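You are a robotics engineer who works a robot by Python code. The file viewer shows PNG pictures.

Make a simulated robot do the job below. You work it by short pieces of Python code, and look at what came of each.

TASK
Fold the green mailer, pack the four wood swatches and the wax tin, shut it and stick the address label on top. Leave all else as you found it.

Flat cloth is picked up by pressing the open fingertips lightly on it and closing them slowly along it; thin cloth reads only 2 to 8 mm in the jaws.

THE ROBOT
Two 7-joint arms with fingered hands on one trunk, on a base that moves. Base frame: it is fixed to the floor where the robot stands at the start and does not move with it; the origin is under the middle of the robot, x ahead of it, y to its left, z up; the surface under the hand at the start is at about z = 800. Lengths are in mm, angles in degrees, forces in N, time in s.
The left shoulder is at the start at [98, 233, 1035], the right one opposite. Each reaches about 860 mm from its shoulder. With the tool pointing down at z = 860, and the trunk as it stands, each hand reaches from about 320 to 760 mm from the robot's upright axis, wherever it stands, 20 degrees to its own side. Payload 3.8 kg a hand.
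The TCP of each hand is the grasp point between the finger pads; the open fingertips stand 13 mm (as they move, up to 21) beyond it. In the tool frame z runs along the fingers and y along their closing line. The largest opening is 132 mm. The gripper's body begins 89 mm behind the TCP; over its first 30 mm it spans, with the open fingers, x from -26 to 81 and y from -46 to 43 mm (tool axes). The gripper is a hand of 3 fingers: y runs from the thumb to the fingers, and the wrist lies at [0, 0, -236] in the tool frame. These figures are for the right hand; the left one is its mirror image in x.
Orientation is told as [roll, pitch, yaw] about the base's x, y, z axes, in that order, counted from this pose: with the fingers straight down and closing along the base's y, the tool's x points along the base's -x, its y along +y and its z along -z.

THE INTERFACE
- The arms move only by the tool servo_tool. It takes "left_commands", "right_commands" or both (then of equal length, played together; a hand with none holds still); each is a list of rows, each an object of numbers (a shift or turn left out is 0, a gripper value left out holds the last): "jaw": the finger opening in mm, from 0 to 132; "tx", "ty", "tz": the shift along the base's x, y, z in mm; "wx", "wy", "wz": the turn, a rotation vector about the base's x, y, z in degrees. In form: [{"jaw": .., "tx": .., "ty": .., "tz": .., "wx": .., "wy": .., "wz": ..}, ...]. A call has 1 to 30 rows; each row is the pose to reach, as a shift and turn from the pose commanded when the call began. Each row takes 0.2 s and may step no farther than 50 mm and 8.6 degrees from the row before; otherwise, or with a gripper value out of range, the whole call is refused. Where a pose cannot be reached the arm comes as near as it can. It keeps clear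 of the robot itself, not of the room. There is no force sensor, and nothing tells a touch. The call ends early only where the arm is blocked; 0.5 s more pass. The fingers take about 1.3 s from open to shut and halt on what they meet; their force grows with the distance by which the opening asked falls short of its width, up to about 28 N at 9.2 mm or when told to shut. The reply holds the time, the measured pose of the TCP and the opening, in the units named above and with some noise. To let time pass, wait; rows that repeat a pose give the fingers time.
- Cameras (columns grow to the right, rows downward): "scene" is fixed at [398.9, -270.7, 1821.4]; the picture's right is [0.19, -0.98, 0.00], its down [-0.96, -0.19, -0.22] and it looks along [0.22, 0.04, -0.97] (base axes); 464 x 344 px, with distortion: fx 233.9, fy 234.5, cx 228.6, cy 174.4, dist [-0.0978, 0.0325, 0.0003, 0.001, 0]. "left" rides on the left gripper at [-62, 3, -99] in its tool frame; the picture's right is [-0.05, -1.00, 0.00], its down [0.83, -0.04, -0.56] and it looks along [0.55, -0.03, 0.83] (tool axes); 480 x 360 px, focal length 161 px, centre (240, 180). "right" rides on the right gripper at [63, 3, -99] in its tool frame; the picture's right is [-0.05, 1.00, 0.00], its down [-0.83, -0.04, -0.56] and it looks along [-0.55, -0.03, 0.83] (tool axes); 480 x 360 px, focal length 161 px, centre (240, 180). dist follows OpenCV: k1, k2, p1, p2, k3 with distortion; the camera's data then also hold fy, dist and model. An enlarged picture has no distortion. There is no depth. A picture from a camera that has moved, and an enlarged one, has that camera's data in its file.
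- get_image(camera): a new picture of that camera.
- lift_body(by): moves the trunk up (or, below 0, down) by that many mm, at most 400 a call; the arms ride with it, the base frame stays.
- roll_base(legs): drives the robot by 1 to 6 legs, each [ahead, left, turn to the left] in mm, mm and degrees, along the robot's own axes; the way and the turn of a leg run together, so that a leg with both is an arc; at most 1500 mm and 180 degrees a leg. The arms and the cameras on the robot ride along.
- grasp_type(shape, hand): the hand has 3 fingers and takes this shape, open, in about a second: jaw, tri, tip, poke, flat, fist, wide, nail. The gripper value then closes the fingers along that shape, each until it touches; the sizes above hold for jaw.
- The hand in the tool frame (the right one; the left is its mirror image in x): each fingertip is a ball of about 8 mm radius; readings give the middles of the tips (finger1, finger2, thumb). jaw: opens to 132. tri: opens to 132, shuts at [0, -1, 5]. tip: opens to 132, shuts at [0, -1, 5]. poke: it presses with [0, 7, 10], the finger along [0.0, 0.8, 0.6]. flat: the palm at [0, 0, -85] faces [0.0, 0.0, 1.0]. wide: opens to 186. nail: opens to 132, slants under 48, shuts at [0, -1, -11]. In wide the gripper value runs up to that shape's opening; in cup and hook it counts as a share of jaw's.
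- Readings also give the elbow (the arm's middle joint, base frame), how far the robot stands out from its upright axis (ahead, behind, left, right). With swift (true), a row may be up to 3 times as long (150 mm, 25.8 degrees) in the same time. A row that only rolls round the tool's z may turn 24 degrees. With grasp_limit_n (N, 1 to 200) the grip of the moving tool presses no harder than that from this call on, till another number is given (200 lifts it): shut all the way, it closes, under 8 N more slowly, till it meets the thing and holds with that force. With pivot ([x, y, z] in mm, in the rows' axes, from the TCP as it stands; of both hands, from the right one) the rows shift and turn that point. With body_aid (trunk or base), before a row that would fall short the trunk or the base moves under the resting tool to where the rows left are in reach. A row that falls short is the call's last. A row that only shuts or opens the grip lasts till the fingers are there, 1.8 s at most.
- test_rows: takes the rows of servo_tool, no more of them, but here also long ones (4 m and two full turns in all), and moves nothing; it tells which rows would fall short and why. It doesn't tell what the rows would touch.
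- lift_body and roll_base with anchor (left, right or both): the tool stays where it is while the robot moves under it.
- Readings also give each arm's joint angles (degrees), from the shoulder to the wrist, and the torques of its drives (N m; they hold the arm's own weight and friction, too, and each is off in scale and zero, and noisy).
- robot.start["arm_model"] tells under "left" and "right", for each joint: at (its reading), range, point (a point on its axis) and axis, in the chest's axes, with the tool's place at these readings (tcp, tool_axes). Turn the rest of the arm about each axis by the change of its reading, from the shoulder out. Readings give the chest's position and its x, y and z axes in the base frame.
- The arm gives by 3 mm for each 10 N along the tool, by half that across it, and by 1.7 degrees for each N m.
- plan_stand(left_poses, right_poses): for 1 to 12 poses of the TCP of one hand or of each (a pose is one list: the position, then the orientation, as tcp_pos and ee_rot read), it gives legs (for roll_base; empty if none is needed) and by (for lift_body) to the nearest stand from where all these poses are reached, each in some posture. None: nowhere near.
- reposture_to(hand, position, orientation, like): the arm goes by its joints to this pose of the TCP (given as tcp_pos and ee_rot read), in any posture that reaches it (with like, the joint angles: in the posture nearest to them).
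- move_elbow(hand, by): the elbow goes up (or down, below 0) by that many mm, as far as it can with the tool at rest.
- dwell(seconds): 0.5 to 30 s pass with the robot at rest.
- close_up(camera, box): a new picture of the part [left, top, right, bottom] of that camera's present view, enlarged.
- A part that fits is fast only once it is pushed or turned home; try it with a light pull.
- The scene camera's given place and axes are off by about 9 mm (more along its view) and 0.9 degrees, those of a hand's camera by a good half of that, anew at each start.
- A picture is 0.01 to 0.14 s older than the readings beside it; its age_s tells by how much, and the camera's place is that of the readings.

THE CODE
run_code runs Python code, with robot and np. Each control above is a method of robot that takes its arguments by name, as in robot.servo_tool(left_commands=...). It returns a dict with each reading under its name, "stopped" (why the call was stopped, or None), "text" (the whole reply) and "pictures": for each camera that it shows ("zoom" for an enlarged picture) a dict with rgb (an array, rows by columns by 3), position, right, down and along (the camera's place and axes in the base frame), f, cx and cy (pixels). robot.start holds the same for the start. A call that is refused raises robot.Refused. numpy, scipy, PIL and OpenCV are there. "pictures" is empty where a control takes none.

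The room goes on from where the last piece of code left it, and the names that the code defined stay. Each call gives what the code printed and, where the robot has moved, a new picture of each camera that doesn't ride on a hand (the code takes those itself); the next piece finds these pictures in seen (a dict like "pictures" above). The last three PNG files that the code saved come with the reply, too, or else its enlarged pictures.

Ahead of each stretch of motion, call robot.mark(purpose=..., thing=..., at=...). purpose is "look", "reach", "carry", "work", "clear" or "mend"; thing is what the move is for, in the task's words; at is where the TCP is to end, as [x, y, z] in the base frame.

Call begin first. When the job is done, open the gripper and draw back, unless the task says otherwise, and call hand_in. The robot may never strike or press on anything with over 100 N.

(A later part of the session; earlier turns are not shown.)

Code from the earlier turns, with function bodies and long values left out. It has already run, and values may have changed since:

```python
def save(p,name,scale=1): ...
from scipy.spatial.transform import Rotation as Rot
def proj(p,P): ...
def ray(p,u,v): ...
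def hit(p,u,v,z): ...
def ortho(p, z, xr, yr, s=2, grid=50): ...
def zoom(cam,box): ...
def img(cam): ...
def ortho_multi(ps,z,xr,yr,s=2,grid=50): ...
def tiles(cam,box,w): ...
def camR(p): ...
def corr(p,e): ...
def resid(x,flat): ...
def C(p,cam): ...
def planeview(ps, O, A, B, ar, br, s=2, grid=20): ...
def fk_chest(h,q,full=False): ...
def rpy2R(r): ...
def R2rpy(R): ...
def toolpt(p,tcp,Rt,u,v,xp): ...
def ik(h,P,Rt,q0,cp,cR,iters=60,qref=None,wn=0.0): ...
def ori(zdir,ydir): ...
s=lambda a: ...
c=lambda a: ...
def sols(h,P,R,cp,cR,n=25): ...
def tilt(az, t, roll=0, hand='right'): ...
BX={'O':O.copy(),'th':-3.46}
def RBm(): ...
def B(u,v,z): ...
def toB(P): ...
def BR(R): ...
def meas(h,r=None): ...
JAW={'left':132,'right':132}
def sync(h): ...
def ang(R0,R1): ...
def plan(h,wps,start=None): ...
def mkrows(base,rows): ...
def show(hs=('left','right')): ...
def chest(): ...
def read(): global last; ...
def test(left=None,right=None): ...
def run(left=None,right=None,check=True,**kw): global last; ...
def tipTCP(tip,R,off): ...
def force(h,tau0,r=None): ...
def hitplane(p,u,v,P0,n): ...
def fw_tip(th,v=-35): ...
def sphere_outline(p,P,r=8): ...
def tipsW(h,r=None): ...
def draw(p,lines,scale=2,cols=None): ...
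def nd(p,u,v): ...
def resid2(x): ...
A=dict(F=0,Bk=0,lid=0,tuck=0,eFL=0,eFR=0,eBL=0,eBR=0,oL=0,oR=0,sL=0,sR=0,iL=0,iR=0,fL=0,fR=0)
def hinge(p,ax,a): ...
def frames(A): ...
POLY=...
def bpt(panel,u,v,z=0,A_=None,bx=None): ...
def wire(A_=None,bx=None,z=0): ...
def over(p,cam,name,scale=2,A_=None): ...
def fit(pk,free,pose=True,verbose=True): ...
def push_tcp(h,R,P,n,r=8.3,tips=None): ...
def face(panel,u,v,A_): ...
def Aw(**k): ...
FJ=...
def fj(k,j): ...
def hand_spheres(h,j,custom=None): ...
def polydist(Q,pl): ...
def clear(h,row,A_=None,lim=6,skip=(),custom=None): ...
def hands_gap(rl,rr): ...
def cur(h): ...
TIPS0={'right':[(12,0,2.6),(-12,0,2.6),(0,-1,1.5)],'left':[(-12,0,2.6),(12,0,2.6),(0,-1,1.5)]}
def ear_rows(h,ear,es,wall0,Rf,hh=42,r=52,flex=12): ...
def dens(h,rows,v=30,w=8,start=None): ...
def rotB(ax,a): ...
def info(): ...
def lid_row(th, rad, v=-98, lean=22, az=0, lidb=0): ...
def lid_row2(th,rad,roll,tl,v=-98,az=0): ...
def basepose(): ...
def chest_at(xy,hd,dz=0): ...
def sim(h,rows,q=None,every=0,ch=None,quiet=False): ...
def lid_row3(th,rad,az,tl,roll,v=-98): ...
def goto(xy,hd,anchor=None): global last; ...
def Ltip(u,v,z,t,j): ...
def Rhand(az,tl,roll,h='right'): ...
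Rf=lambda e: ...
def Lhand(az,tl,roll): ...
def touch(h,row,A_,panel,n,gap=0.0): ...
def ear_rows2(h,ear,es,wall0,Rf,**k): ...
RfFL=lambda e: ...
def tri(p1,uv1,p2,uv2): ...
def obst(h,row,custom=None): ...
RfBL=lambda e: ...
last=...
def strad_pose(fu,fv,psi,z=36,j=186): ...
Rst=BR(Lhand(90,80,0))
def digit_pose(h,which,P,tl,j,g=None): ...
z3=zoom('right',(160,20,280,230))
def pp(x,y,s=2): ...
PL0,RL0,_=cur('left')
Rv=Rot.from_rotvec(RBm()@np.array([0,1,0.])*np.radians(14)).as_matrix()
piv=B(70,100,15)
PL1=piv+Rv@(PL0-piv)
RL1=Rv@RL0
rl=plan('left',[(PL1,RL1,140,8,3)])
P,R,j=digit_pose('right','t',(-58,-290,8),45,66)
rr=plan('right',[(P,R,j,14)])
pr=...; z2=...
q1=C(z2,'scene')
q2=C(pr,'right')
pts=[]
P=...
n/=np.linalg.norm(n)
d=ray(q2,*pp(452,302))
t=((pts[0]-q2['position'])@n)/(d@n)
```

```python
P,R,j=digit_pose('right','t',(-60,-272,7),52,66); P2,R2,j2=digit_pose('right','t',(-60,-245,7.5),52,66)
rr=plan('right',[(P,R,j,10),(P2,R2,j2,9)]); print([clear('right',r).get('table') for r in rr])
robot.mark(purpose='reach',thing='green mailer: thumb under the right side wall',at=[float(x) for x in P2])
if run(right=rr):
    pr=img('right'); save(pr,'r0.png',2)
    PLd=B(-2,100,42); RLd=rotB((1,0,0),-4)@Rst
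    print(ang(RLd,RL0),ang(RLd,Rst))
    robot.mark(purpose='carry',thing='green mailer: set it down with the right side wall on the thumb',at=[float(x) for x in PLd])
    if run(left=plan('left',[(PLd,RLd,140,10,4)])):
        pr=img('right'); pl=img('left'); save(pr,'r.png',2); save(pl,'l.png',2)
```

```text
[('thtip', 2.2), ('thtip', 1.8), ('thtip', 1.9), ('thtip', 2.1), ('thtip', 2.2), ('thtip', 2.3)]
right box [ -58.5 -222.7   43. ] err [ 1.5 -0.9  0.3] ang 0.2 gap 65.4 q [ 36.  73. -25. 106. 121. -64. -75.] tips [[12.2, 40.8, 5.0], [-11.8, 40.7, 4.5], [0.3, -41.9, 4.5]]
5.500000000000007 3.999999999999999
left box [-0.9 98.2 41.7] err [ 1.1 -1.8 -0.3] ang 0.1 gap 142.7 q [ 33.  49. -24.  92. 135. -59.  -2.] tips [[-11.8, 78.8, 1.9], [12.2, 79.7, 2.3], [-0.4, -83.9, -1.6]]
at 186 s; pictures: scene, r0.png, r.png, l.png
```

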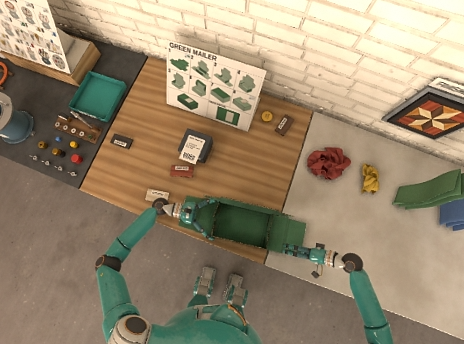

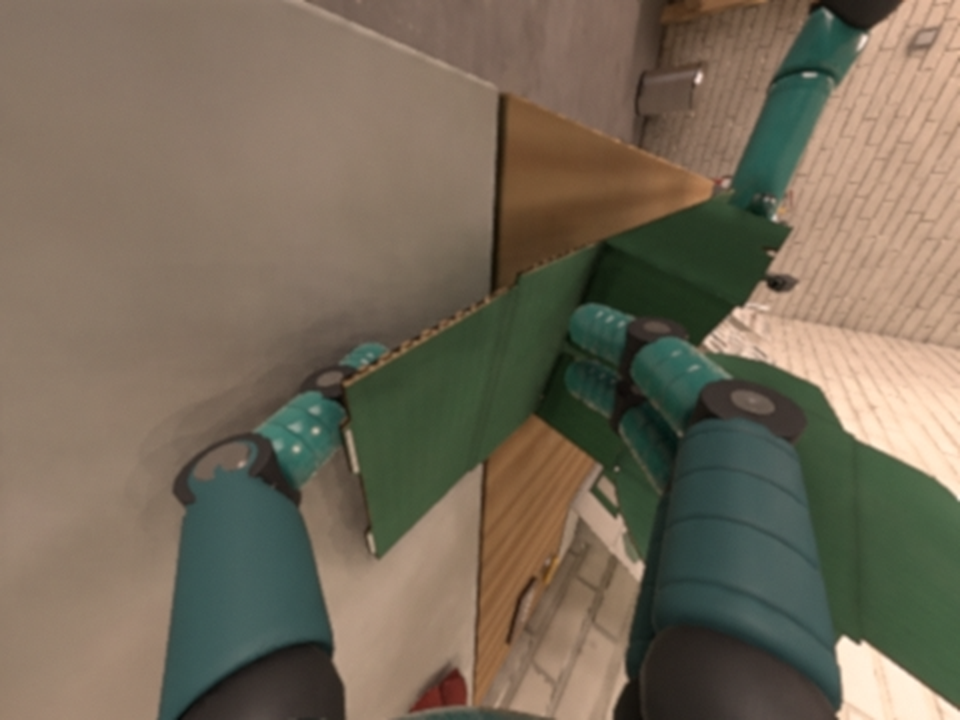

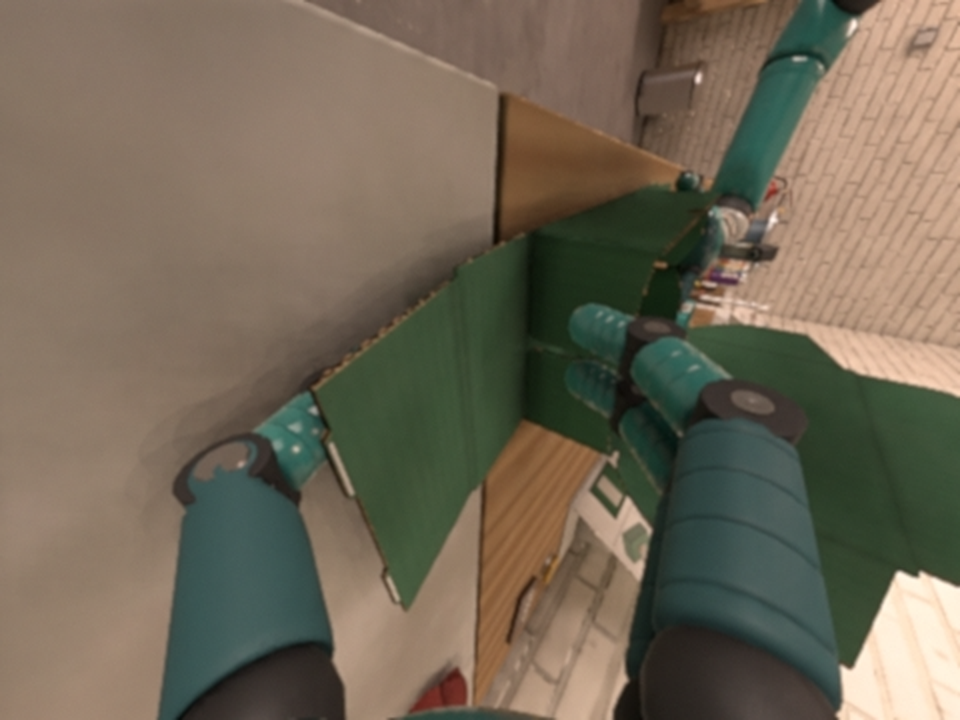

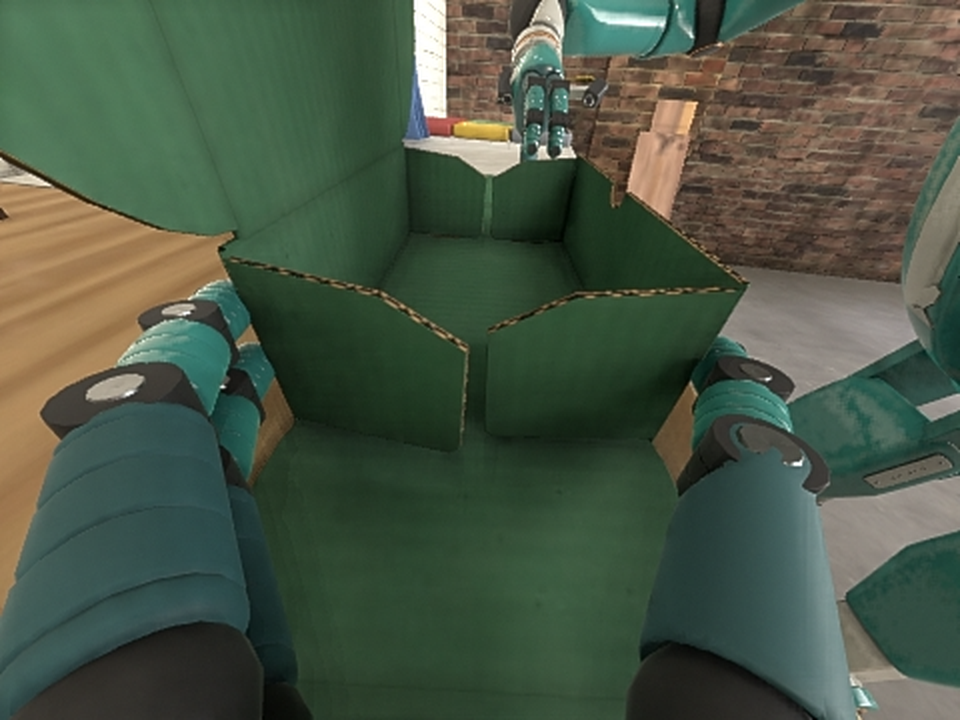

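```python
z2=zoom('scene',(200,185,315,270)); save(z2,'s.png',2)
q2=C(pr,'right'); ql=C(pl,'left')
for nm,b,zz in (('base near',(528,232),3),('base far',(524,419),3)): print(nm,toB(hit(q2,*pp(*b),803.1+zz)).round(1))
for nm,b,zz in (('L back',(293,420),1),('L front',(652,440),1),('R back in',(409,232),3),('R front in',(563,241),3)): print(nm,toB(hit(ql,*pp(*b),803.1+zz)).round(1))
print(POLY)
```

```text
base near [ -79.8 -120.6    3. ]
base far [  71.7 -121.5    3. ]
L back [ 73.6 103.1   1. ]
L front [-75.9 104.9   1. ]
R back in [  68.9 -128.3    3. ]
R front in [ -80.8 -128.7    3. ]
{'base': [(-74, -115.4), (74, -115.4), (74, 115.4), (-74, 115.4)], 'F': [(-74, -112.5), (-146.5, -112.5), (-146.5, 112.5), (-74, 112.5)], 'Bk': [(74, -112.5), (146.5, -112.5), (146.5, 112.5), (74, 112.5)], 'lid': [(146.5, -104.5), (290.5, -104.5), (290.5, 104.5), (146.5, 104.5)], 'tuck': [(290.5, -99.5), (338, -99.5), (351, -94), (357.5, -81), (357.5, 81), (351, 94), (338, 99.5), (290.5, 99.5)], 'eBL': [(77, 112.5), (77, 179), (80, 182), (128.5, 182), (141.5, 157), (144.5, 112.5)], 'eFL': [(-77, 112.5), (-77, 179), (-80, 182), (-128.5, 182), (-141.5, 157), (-144.5, 112.5)], 'oL': [(-75, 115.4), (75, 115.4), (75, 189), (-75, 189)], 'sL': [(-71.3, 189), (71.3, 189), (71.3, 195), (-71.3, 195)], 'iL': [(-71.3, 195), (71.3, 195), (68.2, 266), (53, 266), (52, 269), (27, 269), (26, 266), (-26, 266), (-27, 269), (-52, 269), (-53, 266), (-68.2, 266)], 'fL': [(150, 104.5), (152, 117), (160, 133), (173, 146), (190, 158), (211, 168), (262, 168), (284, 104.5)], 'eBR': [(77, -112.5), (77, -179), (80, -182), (128.5, -182), (141.5, -157), (144.5, -112.5)], 'eFR': [(-77, -112.5), (-77, -179), (-80, -182), (-128.5, -182), (-141.5, -157), (-144.5, -112.5)], 'oR': [(-75, -115.4), (75, -115.4), (75, -189),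 (-75, -189)], 'sR': [(-71.3, -189), (71.3, -189), (71.3, -195), (-71.3, -195)], 'iR': [(-71.3, -195), (71.3, -195), (68.2, -266), (53, -266), (52, -269), (27, -269), (26, -266), (-26, -266), (-27, -269), (-52, -269), (-53, -266), (-68.2, -266)], 'fR': [(150, -104.5), (152, -117), (160, -133), (173, -146), (190, -158), (211, -168), (262, -168), (284, -104.5)]}
at 186 s; pictures: s.png
```

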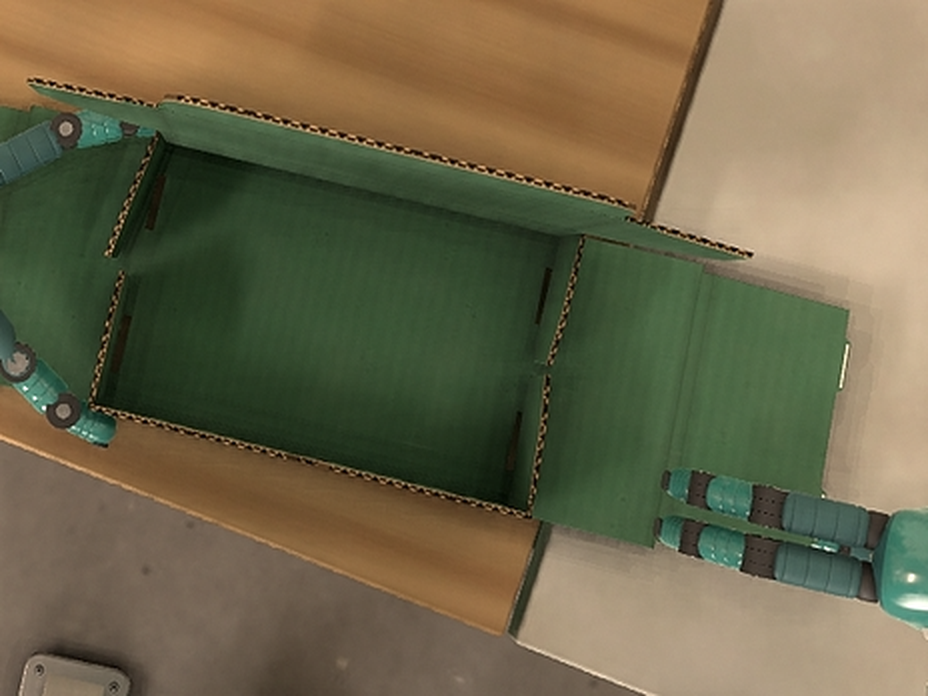

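```python
q1=C(z2,'scene')
for nm,a,b in (('in far',(849,311),(406,609)),('out near',(653,547),(455,268))):
    P,e=tri(q1,pp(*a),q2,pp(*b)); print(nm,toB(P).round(1),round(e,1))
for nm,a,b in (('F top L',(92,406),(745,286)),('F top R',(531,517),(577,157)),('B top R',(582,237),(405,147)),('earFL tip',(123,272),(490,330))):
    P,e=tri(q1,pp(*a),ql,pp(*b)); print(nm,toB(P).round(1),round(e,1))
d=ray(q2,*pp(314,390))
for zz in (20,24,28): print(toB(hit(q2,*pp(314,390),803.1+zz)).round(1))
```

```text
in far [  57.  -274.3   31.9] 0.7
out near [ -83.1 -197.    14.1] 1.6
F top L [-73.6 104.4  71.2] 1.7
F top R [ -77.1 -121.3   73.6] 2.9
B top R [  63.2 -121.7   72.7] 3.0
earFL tip [ -4.6 104.5  51.7] 0.8
[ -67.8 -268.3   20. ]
[ -70.4 -269.4   24. ]
[ -73.  -270.6   28. ]
at 186 s; pictures: none, as the robot has not moved
```

```python
BX['O']=B(-3.5,-8.4,0); BX['th']-=1.0
A.update(oR=11,F=92,Bk=92)
over(z2,'scene','s.png',2)
A1=Aw(F=76,Bk=72,oR=8)
Lp=lambda tl,az=90: BR(Lhand(az,tl,0))
c0=cur('left'); print(toB(c0[0]))
wl=[(c0[0],c0[1],186,30),(B(0,140,44),Lp(78),186,20),(B(-8,172,66),Lp(70),110,25),(B(-10,165,108),Lp(56),30,30),(B(-10,95,118),Lp(40),0,35),(B(-8,25,85),Lp(28),0,35),(B(-8,15,22),Lp(28),0,30)]
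rl=plan('left',wl)
for i,r in enumerate(rl): print(i,toB(r[0]).round(0),round(r[2]),clear('left',r,A1,8),obst('left',r))
print(test(left=rl)); sim('left',rl,every=3)
```

```text
[ -0.39206932 108.40966876  42.        ]
0 [ -0. 108.  42.] 186 {'Bk': ('f1tip', 4.3), 'eBL': ('f1tip', 4.3), 'iL': ('blk', 3.7), 'table': ('blk', 6.5)} {'pickled': ('wrist', 8.5)}
1 [ -0. 124.  43.] 186 {} {}
2 [ -0. 140.  44.] 186 {} {}
3 [ -4. 156.  55.] 148 {} {}
4 [ -8. 172.  66.] 110 {} {}
5 [ -9. 168.  87.] 70 {} {}
6 [-10. 165. 108.] 30 {} {}
7 [-10. 142. 111.] 20 {} {}
8 [-10. 118. 115.] 10 {} {}
9 [-10.  95. 118.] 0 {} {}
10 [ -9.  72. 107.] 0 {} {}
11 [-9. 48. 96.] 0 {} {}
12 [-8. 25. 85.] 0 {} {}
13 [-8. 22. 64.] 0 {} {}
14 [-8. 18. 43.] 0 {} {}
15 [-8. 15. 22.] 0 {'base': ('f2tip', 6.1)} {}
True
0 [ 30.  42. -14.  92. 125. -65.   4.] 0.0 39
3 [ 30.  48.  -9.  96. 119. -72.  13.] 0.0 43
6 [ 37.  60. -10. 109. 110. -72.  35.] 0.0 35
9 [ 58.  60. -28. 116.  95. -75.  59.] 0.0 28
12 [ 74.  50. -46. 113.  83. -78.  73.] 0.0 31
15 [ 71.  48. -53. 109.  78. -71.  71.] 0.0 35
left n 16 worst err, margin [ 0.  27.8] end q [ 71.  48. -53. 109.  78. -71.  71.]
at 186 s; pictures: scene, s.png
```

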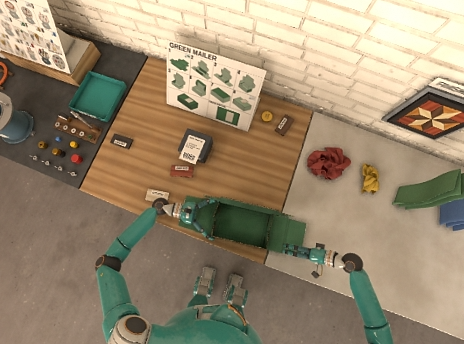

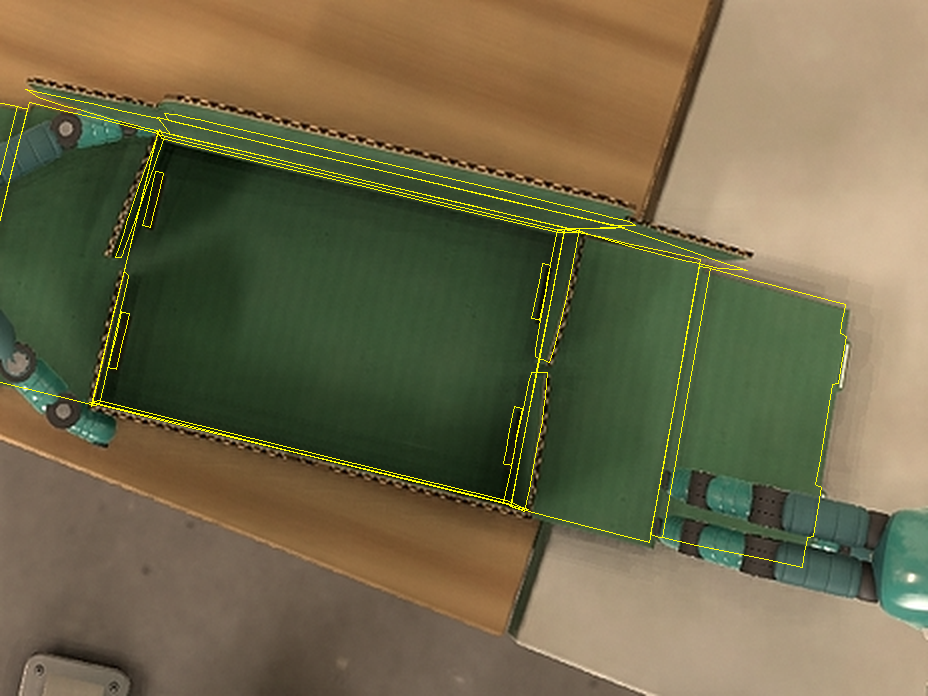

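```python
BX['O']=B(-1.5,-0.8,0); BX['th']-=0.4
def sideA(S,th,sg,base=None):
    A_=dict(base or A); A_.update({'o'+S:th,'s'+S:sg,'i'+S:sg}); return A_
def thumb_on(S,A_,r,u,panel='i'):
    g=1 if S=='L' else -1
    P,n=face(panel+S,u,g*((195 if panel=='i' else 115.4)+r),A_); return toB(P-n*8)
def sig(th,ratio=0.42): 
    M=th+10 if th<58 else 68+0.15*(th-58); return max(0,ratio*M-10)
wl=[(c0[0],c0[1],186,30),(B(0,140,45),Lp(78),186,20),(B(-8,172,66),Lp(70),110,25),(B(-10,165,108),Lp(56),30,30),(B(-10,100,118),Lp(40),0,35),(B(-8,32,85),Lp(26),0,35),(B(-8,22,40),Lp(26),0,30)]
rl=plan('left',wl)
hold=(B(-8,22,12),Lp(26),0); print(clear('left',hold,A1,15))
for th in (12,30,45,60,75,90):
    A_=sideA('R',th,sig(th),A1); T=thumb_on('R',A_,45,0); row=digit_pose('right','t',T,52,60)
    print(th,round(sig(th)),T.round(0),clear('right',row,A_,5),hands_gap(hold,row))
print(toB(tipsW('right')))
Pr=cur('right'); P1=Pr[0]+RBm()@np.array([42,0,0])
robot.mark(purpose='reach',thing='green mailer: thumb to the middle of the right side wall',at=[float(x) for x in P1])
if run(right=plan('right',[(P1,None,None,14)])):
    robot.mark(purpose='reach',thing='green mailer: left hand to hold the floor',at=[float(x) for x in rl[-1][0]])
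    run(left=rl)
    z2=zoom('scene',(200,185,315,270)); over(z2,'scene','s.png',2,A1); pr=img('right'); over(pr,'right','r.png',2,A1)
```

```text
{'base': ('f2tip', -3.6), 'table': ('f2tip', -0.8)}
12 0 [  -0. -239.   15.] {'iR': ('th_2', -4.6)} ('cam', 'f1tip', 184)
30 7 [  -0. -223.   63.] {'iR': ('thtip', 0.0)} ('cam', 'f1tip', 159)
45 13 [   0. -194.   95.] {'iR': ('thtip', -0.0)} ('cam', 'f1tip', 130)
60 19 [   0. -157.  114.] {'iR': ('thtip', 0.0)} ('cam', 'f1tip', 98)
75 20 [  -0. -124.  121.] {'iR': ('thtip', 0.0)} ('cam', 'f1tip', 70)
90 21 [ -0. -91. 118.] {'iR': ('thtip', 0.0)} ('cam', 'f1tip', 40)
[[ -61.1013521  -186.34475989   71.9297683 ]
 [ -37.09808422 -186.27206478   72.2425722 ]
 [ -47.8487743  -237.37467378    7.11104362]]
right box [  -6.7 -214.2   42.5] err [ 1.1 -0.3 -0.2] ang 0.2 gap 65.8 q [ 43.  68. -28.  97. 119. -69. -75.] tips [[12.2, 40.8, 5.0], [-11.8, 40.7, 4.5], [0.3, -41.9, 4.5]]
left box [-10.8  21.8  41.2] err [-2.8 -0.2  1.2] ang 0.2 gap 76.0 q [ 77.  52. -58. 111.  82. -70.  73.] tips [[-12.3, 43.7, 5.1], [12.2, 39.7, 4.5], [-0.2, -51.4, 3.8]]
at 193 s; pictures: scene, s.png, r.png
```

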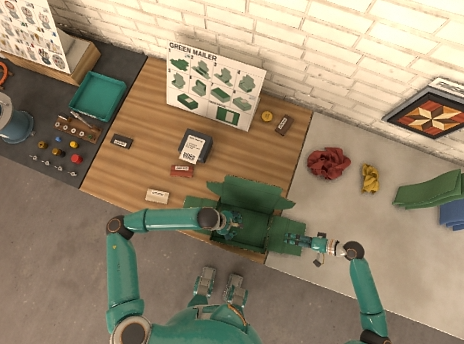

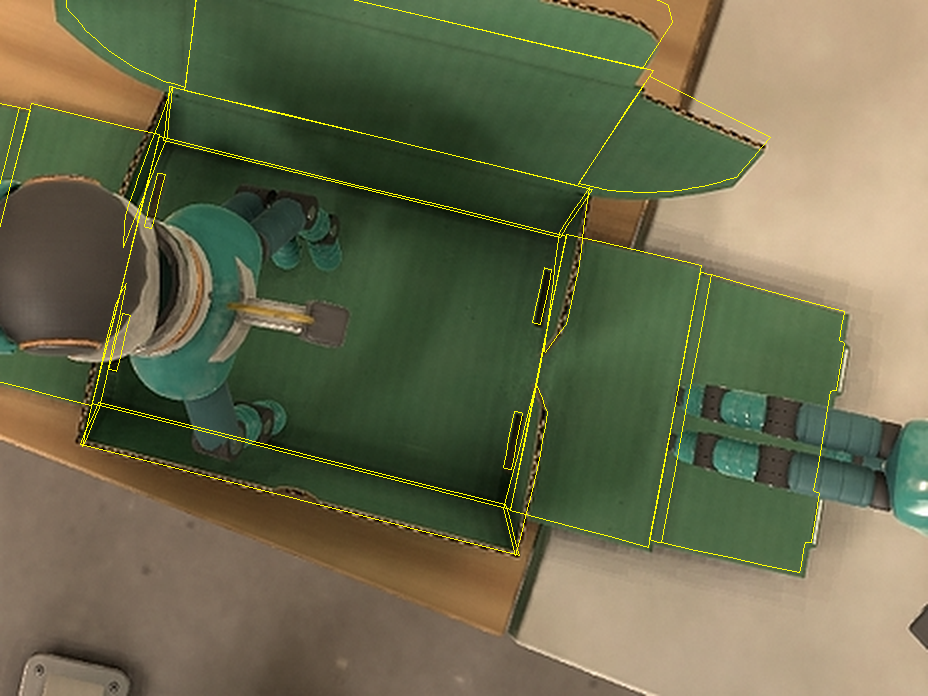

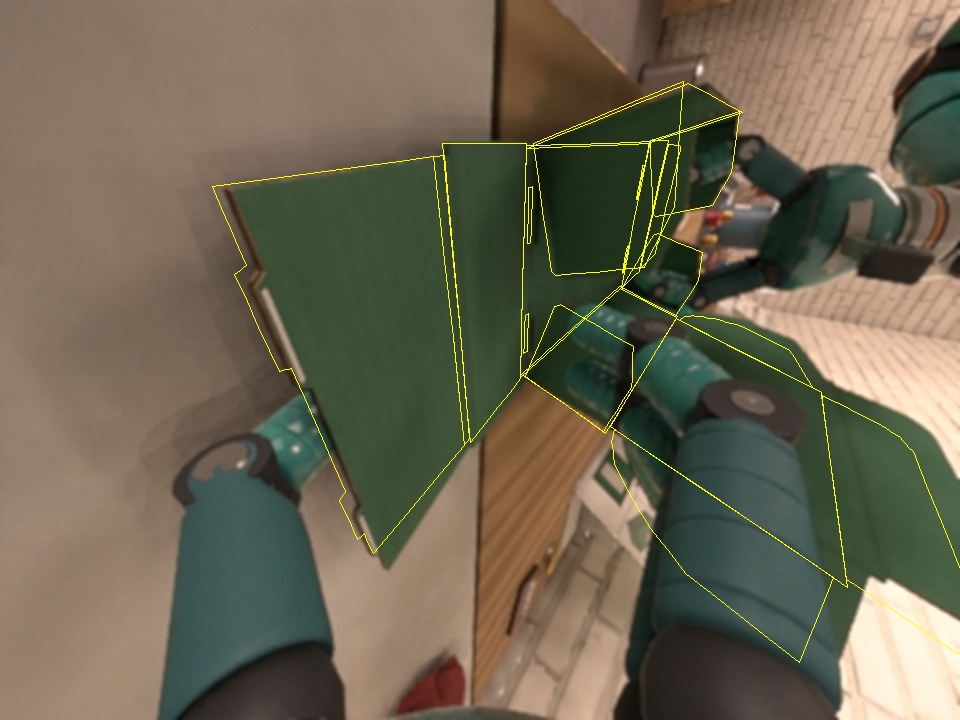

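```python
tauL0=last['left_joint torques']
robot.mark(purpose='work',thing='green mailer: hold the floor down',at=[float(x) for x in B(-8,22,5)])
JAW['left']=76
if run(left=plan('left',[(B(-8,22,20),None,76,20),(B(-8,22,5),None,76,8)])):
    print(force('left',tauL0))
    rr=[]
    for th in (20,30,40,50,60):
        A_=sideA('R',th,sig(th),A1); T=thumb_on('R',A_,45,-3); rr.append(digit_pose('right','t',T,52,62))
    rr=dens('right',rr,v=22)
    robot.mark(purpose='work',thing='green mailer: fold the right outer side wall up',at=[float(x) for x in rr[-1][0]])
    run(right=rr); print(force('left',tauL0))
    A1=sideA('R',60,sig(60),A1)
    z2=zoom('scene',(200,185,315,270)); over(z2,'scene','s.png',2,A1); pr=img('right'); over(pr,'right','r.png',2,A1); pl=img('left'); over(pl,'left','l.png',2,A1)
```

```text
left box [-9.6 22.3 16.2] err [-1.6  0.3 11.2] ang 1.3 gap 71.4 q [ 75.  51. -59. 111.  78. -68.  73.] tips [[-11.8, 46.3, 5.6], [11.5, 35.0, 3.5], [0.0, -46.5, 5.0]]
[-5.6  2.9 23.4]
right box [  -2.9 -135.5  145.3] err [ 0.1 -0.6 -2.3] ang 0.2 gap 61.4 q [ 57.  69. -29. 108. 117. -66. -52.] tips [[12.2, 38.6, 5.5], [-13.0, 38.6, 4.5], [-0.5, -39.9, 3.4]]
[ 5.3  1.4 21.9]
at 198 s; pictures: scene, s.png, r.png, l.png
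```

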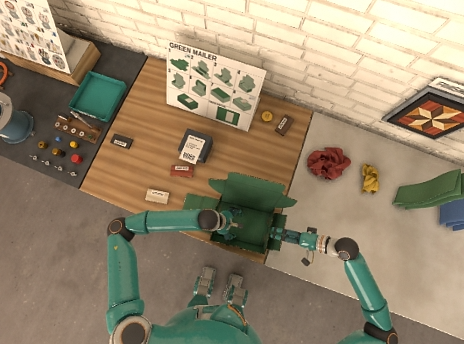

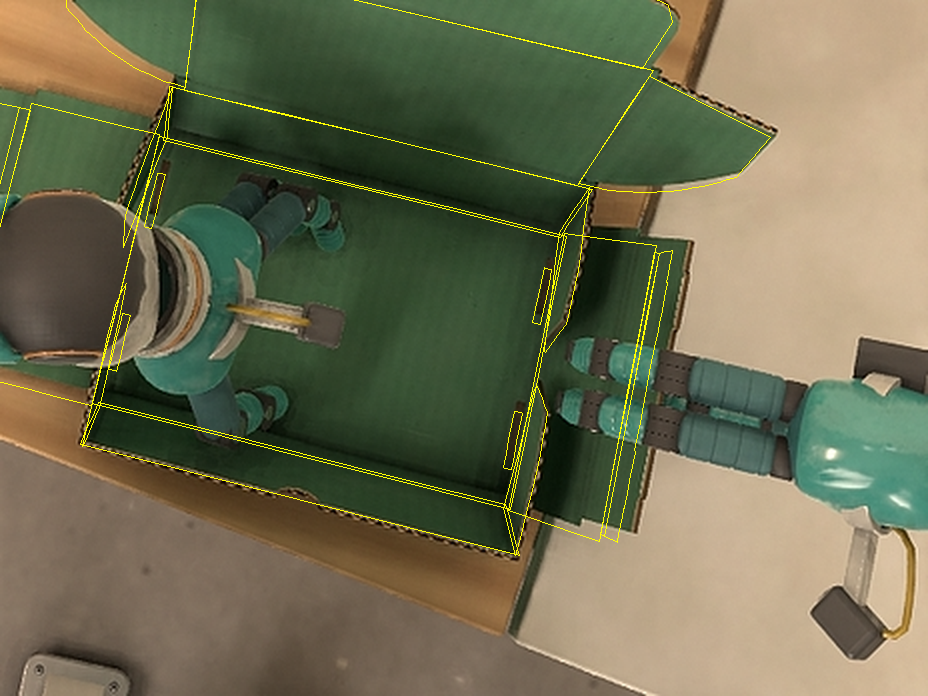

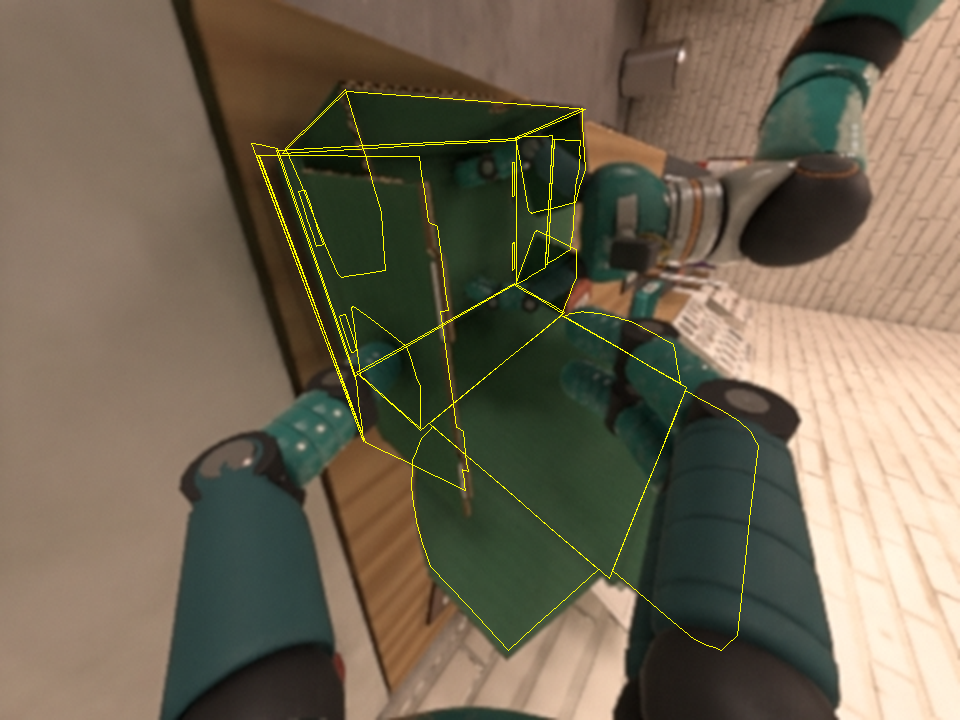

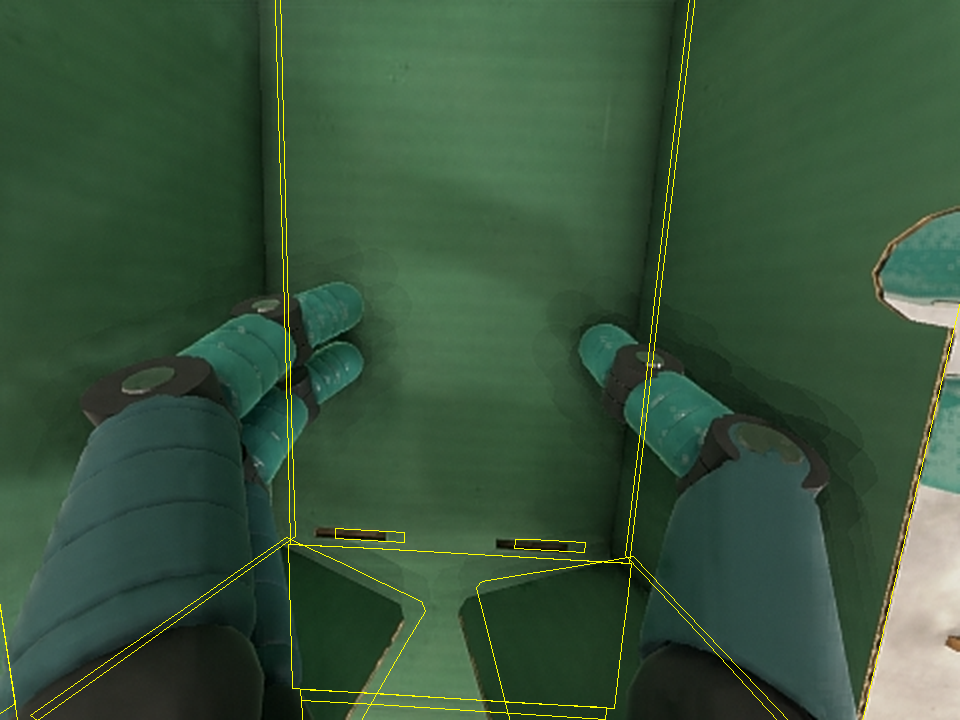

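```python
A.update(A1); A.update(sR=7,iR=7,oR=68)
pk=[(pl,'left','base',54,109.2,317,533,2),(pl,'left','base',24,109.2,385,536,2),(pl,'left','base',-24,109.2,497,544,2),(pl,'left','base',-54,109.2,567,547,2),
(z2,'scene','oR',-75,-189,580,526,2),(z2,'scene','oR',75,-189,638,229,2),(z2,'scene','iR',-68.2,-266,637,533,2),(z2,'scene','iR',68.2,-266,692,241,2),
(pr,'right','iR',-68.2,-266,429,182,2),(pr,'right','iR',68.2,-266,469,516,2),(z2,'scene','F',-146.5,-112.5,519,558,2),(z2,'scene','F',-146.5,112.5,80,441,2),(z2,'scene','Bk',146.5,-112.5,594,188,2),(z2,'scene','fR',262,-168,777,131,2)]
fit(pk,['oR','iR','F','Bk']); print(BX,A)
over(z2,'scene','s.png',2); over(pr,'right','r.png',2); print(toB(tipsW('right')).round(1), clear('right',meas('right')+(62,),None,8))
```

```text
shift [ 6.7 -0.6 -0.5] {'oR': np.float64(71.7), 'iR': np.float64(4.1), 'F': np.float64(71.6), 'Bk': np.float64(73.6)} res [0.9 0.9 0.6 0.2 0.8 0.4 1.6 0.4 1.2 0.9 0.9 0.4 4.4 1.8]
{'O': array([ 408.03067745, -330.72220842,  803.1       ]), 'th': np.float64(-2.4503559070248007)} {'F': np.float64(71.55824567389895), 'Bk': np.float64(73.61036211854532), 'lid': 0.5, 'tuck': 0, 'eFL': 89, 'eFR': 89, 'eBL': 84, 'eBR': 89, 'oL': 0, 'oR': np.float64(71.71411913246527), 'sL': 0, 'sR': 7, 'iL': 0, 'iR': np.float64(4.106802235544701), 'fL': 0, 'fR': 4}
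[[ -21.  -107.3  172.3]
 [   4.2 -107.9  173. ]
 [  -7.7 -157.1  111.8]] {'iR': ('thtip', 3.4)}
at 198 s; pictures: s.png, r.png
```

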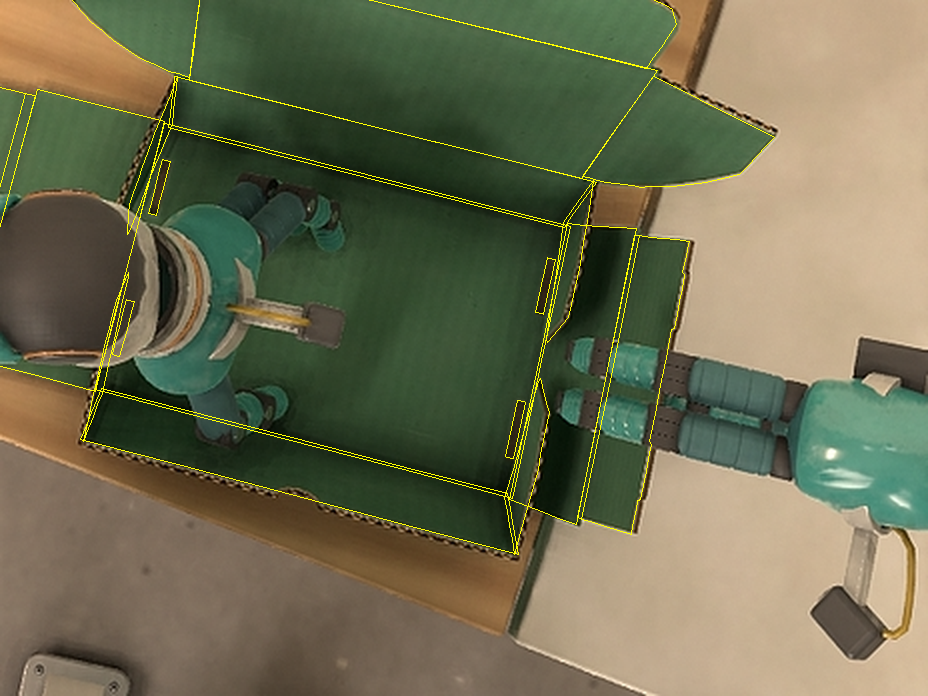

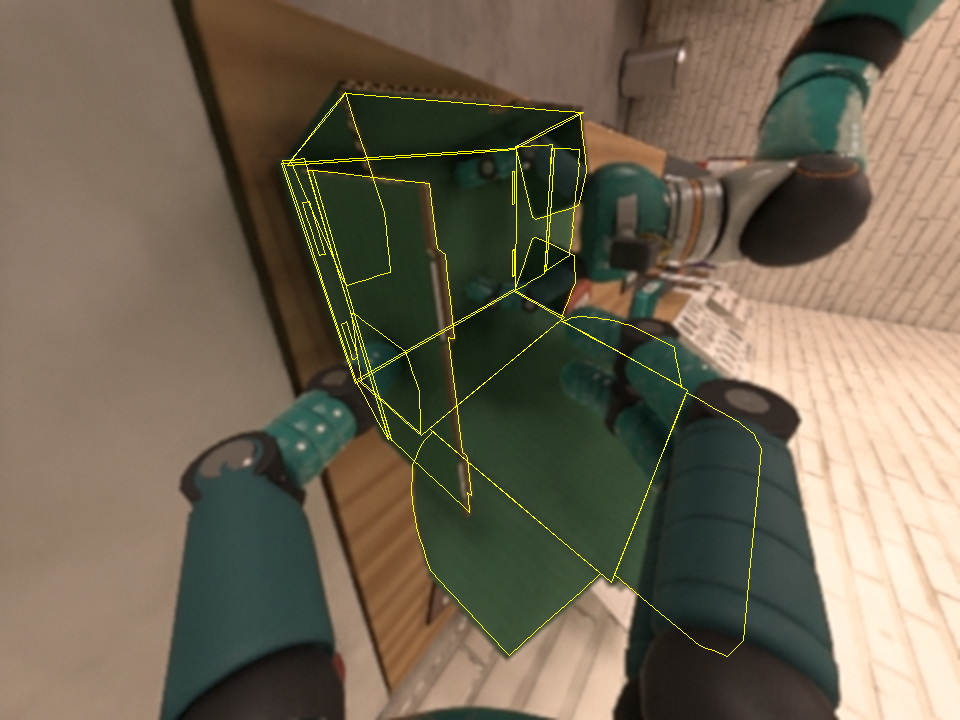

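```python
rr=[]
for th,sg in ((80,6),(87,7),(93,8.5)):
    A_=sideA('R',th,sg); P_,n_=face('iR',-3,-(195+40),A_); T=toB(P_-n_*11); rr.append(digit_pose('right','t',T,52,56)); print(T.round(0),hands_gap(meas('left')+(76,),rr[-1]))
rr=dens('right',rr,v=18)
robot.mark(purpose='work',thing='green mailer: fold the right outer side wall up',at=[float(x) for x in rr[-1][0]])
run(right=rr); print(force('left',tauL0))
A.update(sideA('R',92,8.5))
z2=zoom('scene',(235,195,305,262)); over(z2,'scene','s.png',2); pr=img('right'); over(pr,'right','r.png',2); save(z2,'s0.png',2)
```

```text
[  -3. -140.  117.] ('cam', 'f1tip', 83)
[  -3. -123.  120.] ('cam', 'f1tip', 68)
[  -3. -108.  120.] ('cam', 'f1tip', 55)
right box [ -3.1 -89.  149.7] err [-0.1 -0.8 -1.3] ang 0.3 gap 56.5 q [ 63.  64. -34. 110. 112. -63. -45.] tips [[12.2, 34.4, 4.7], [-12.3, 35.0, 5.0], [0.0, -38.7, 3.6]]
[ 8.   2.3 22.5]
at 200 s; pictures: scene, s.png, r.png, s0.png
```

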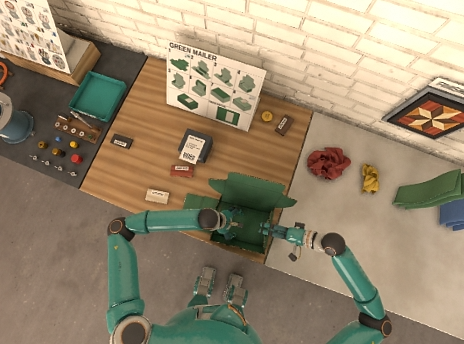

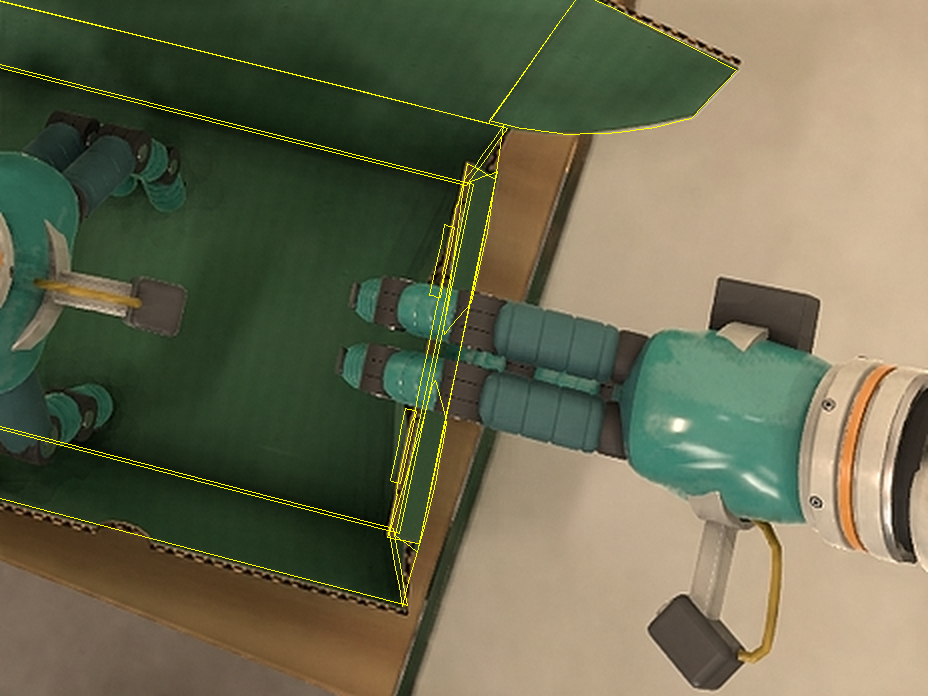

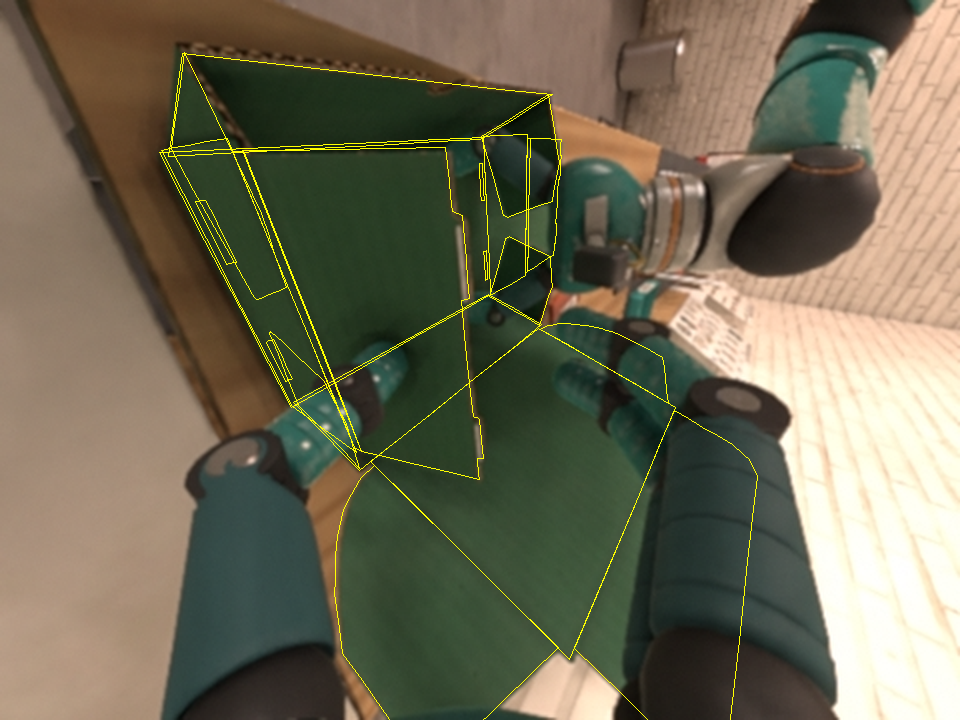

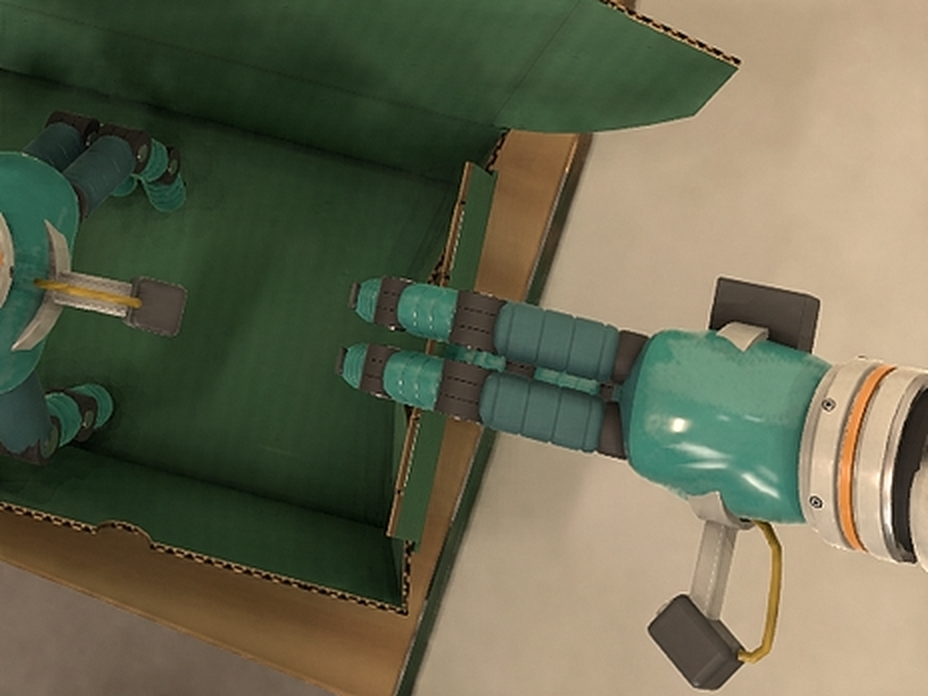

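```python
def two_pt(h,F,T):
    """F,T: box-frame tip centres (same u); returns row with fingers at F and thumb at T"""
    g=-1 if h=='right' else 1
    dw=g*(T[1]-F[1]); dz=F[2]-T[2]; d=np.hypot(dw,dz); tl=np.degrees(np.arctan2(dz,dw))
    js=np.linspace(0,132,133); sp=[np.linalg.norm(fj('f',j)[2]-fj('t',j)[2]) for j in js]
    j=float(np.interp(d,sp,js)); a=fj('f',j)[2]-fj('t',j)[2]; tl+=np.degrees(np.arctan2(a[1],a[0]))
    return digit_pose(h,'f',F,tl,j),tl
def fin_on(S,A_,r,u=0,off=8):
    g=1 if S=='L' else -1; P,n=face('i'+S,u,g*(195+r),A_); return toB(P-n*off)
As=Aw(F=89,Bk=87.5)
def sweep(h,As,r=48,zT=26,u=0,verbose=True):
    S='R' if h=='right' else 'L'; g=-1 if S=='R' else 1; out=[]
    for th,de,tl,j in ((44,2,72,20),(52,4,72,26),(62,7,72,34),(72,11,70,42),(82,14,68,52),(90,18,66,62)):
        A_=sideA(S,th,de/2,As); out.append(((th,de),digit_pose(h,'f',fin_on(S,A_,r,u),tl,j),tl,A_))
    for de,gap in ((32,22),(46,14),(60,8),(75,4),(90,1),(105,0),(120,0),(135,0),(150,0),(162,0),(172,0),(180,0)):
        A_=sideA(S,90,de/2,As); row,tl=two_pt(h,fin_on(S,A_,r,u),np.array([u,g*(124.8+gap),zT+gap*0.8])); out.append(((90,de),row,tl,A_))
    if verbose:
        for k,row,tl,A_ in out: print(k,toB(row[0]).round(0),'tilt',round(tl),'jaw',round(row[2]),clear(h,row,A_,4))
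    return out
sw=sweep('right',As)
A40=sideA('R',41,1)
rr=[]
for th,sg,r_ in ((80,5,42),(68,3,46),(56,1,53),(45,0,62),(36,0,74)):
    A_=sideA('R',th,sg); P_,n_=face('iR',-3,-(195+r_),A_); rr.append(digit_pose('right','t',toB(P_-n_*9),54,56))
rr+=[digit_pose('right','f',(0,-258,112),62,30),digit_pose('right','f',(0,-256,80),70,20),digit_pose('right','f',(0,-238,66),72,20)]
rr=dens('right',rr,v=26)
for r in rr[-8:]: print(toB(r[0]).round(0),round(r[2]),clear('right',r,A40,8))
q=sim('right',rr,every=4); sim('right',dens('right',[x[1] for x in sw],start=rr[-1]),q=q,every=3)
```

```text
(44, 2) [   0. -223.   67.] tilt 72 jaw 20 {'iR': ('f2_2', -5.2)}
(52, 4) [  -0. -210.   78.] tilt 72 jaw 26 {'iR': ('f2_2', -0.8)}
(62, 7) [  -0. -191.   89.] tilt 72 jaw 34 {'iR': ('f1tip', 0.0)}
(72, 11) [   0. -169.   96.] tilt 70 jaw 42 {'iR': ('f2tip', -0.0)}
(82, 14) [  -0. -147.   97.] tilt 68 jaw 52 {'iR': ('f2tip', -0.0)}
(90, 18) [   0. -129.   94.] tilt 66 jaw 62 {'iR': ('f1tip', 0.0)}
(90, 32) [  -0. -125.   86.] tilt 59 jaw 78 {'iR': ('f1tip', -0.0)}
(90, 46) [   0. -115.   80.] tilt 57 jaw 80 {'iR': ('f1tip', 0.0)}
(90, 60) [   0. -107.   74.] tilt 54 jaw 79 {'iR': ('f1tip', -0.0)}
(90, 75) [   0. -101.   67.] tilt 50 jaw 76 {'oR': ('thtip', 4.0), 'iR': ('f1tip', 0.0)}
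(90, 90) [  0. -97.  60.] tilt 44 jaw 70 {'eBR': ('thtip', 4.0), 'eFR': ('thtip', 3.7), 'oR': ('thtip', 1.0), 'iR': ('f1tip', -0.0)}
(90, 105) [  0. -95.  53.] tilt 38 jaw 62 {'eBR': ('thtip', 3.0), 'eFR': ('thtip', 2.8), 'oR': ('thtip', -0.0), 'iR': ('f1tip', -0.0)}
(90, 120) [ -0. -96.  47.] tilt 30 jaw 53 {'eBR': ('thtip', 3.0), 'eFR': ('thtip', 2.8), 'oR': ('thtip', -0.0), 'iR': ('f1tip', 0.0)}
(90, 135) [ -0. -98.  41.] tilt 22 jaw 43 {'eBR': ('thtip', 3.0), 'eFR': ('thtip', 2.8), 'oR': ('thtip', -0.0), 'iR': ('f1tip', -0.0)}
(90, 150) [   0. -102.   36.] tilt 15 jaw 32 {'eBR': ('thtip', 3.0), 'eFR': ('thtip', 2.8), 'oR': ('thtip', -0.0), 'iR': ('f2tip', -0.0)}
(90, 162) [  -0. -105.   33.] tilt 8 jaw 23 {'eBR': ('thtip', 3.0), 'eFR': ('thtip', 2.8), 'oR': ('thtip', -0.0), 'iR': ('f2tip', -0.0)}
(90, 172) [  -0. -109.   31.] tilt 3 jaw 15 {'eBR': ('thtip', 3.0), 'eFR': ('thtip', 2.8), 'oR': ('thtip', -0.0), 'iR': ('f2tip', -0.0)}
(90, 180) [  -0. -112.   30.] tilt -2 jaw 9 {'eBR': ('thtip', 3.0), 'eFR': ('thtip', 2.8), 'oR': ('thtip', -0.0), 'iR': ('f2tip', 0.0)}
[  -3. -191.  130.] 56 {'iR': ('th_2', -5.8)}
[  -3. -204.  123.] 56 {'iR': ('thtip', -6.6)}
[  -3. -227.  112.] 56 {}
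[  -1. -250.  103.] 43 {}
[  -0. -273.   94.] 30 {}
[  -0. -270.   80.] 25 {}
[   0. -267.   65.] 20 {}
[   0. -248.   51.] 20 {}
0 [ 59.  64. -30. 109. 112. -66. -47.] 0.0 35
4 [ 51.  66. -21. 105. 117. -71. -56.] 0.0 39
8 [ 43.  67. -14.  98. 119. -78. -67.] 0.0 37
12 [ 36.  56.  -7.  80. 125. -87. -85.] 0.0 28
right n 14 worst err, margin [ 0.  27.7] end q [ 36.  52.  -7.  79. 123. -86. -86.]
0 [ 36.  50.  -5.  85. 120. -85. -81.] 0.0 30
3 [ 38.  48.  -6.  95. 116. -79. -70.] 0.0 36
6 [ 44.  50. -15. 102. 105. -75. -58.] 0.0 40
9 [ 50.  51. -23. 105.  96. -73. -49.] 0.0 39
12 [ 63.  53. -38. 108.  85. -79. -35.] 0.0 36
15 [ 79.  51. -57. 106.  79. -88. -22.] 0.0 27
right n 18 worst err, margin [ 0.  23.9] end q [ 88.  49. -67. 104.  79. -91. -18.]
at 200 s; pictures: none, as the robot has not moved
```

```python
Lp=lambda tl,az=90: BR(Lhand(az,tl,0))
c1=toB(cur('left')[0])
wl=[(B(c1[0],c1[1],40),None,76,18),(B(-12,32,88),Lp(26),76,30),(B(-12,100,120),Lp(40),76,35),(B(-10,165,108),Lp(56),90,35),(B(-6,174,66),Lp(70),150,28),(B(1,145,39),Lp(77),186,22)]
rl=plan('left',wl)
for i,r in enumerate(rl):
    c_=clear('left',r,A40,8); o_=obst('left',r)
    if c_ or o_: print(i,toB(r[0]).round(0),round(r[2]),c_,o_)
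rl=[cur('left')]*9+rl
robot.mark(purpose='reach',thing='green mailer: let the creased wall settle; left hand goes to hold front and back walls upright',at=[float(x) for x in rl[-1][0]])
if run(left=rl,right=rr):
    A.update(A40)
    z2=zoom('scene',(200,185,315,270)); over(z2,'scene','s.png',2); pr=img('right'); over(pr,'right','r.png',2); pl=img('left'); over(pl,'left','l.png',2)
```

```text
0 [-15.  22.  22.] 76 {'base': ('f2tip', 4.7), 'table': ('f2tip', 7.5)} {}
left box [  0.9 144.7  40.7] err [-0.1 -0.3  1.7] ang 0.4 gap 138.7 q [ 37.  56. -25.  90. 135. -64.   0.] tips [[-11.9, 90.1, -2.9], [11.5, 89.3, -2.8], [-0.4, -89.4, -5.0]]
right box [   1.2 -248.    51.7] err [1.2 0.2 0.8] ang 0.3 gap 20.8 q [ 38.  61. -19.  80. 135. -79. -92.] tips [[12.3, 18.3, 5.0], [-11.8, 17.6, 4.5], [0.2, -18.5, 3.9]]
at 205 s; pictures: scene, s.png, r.png, l.png
```

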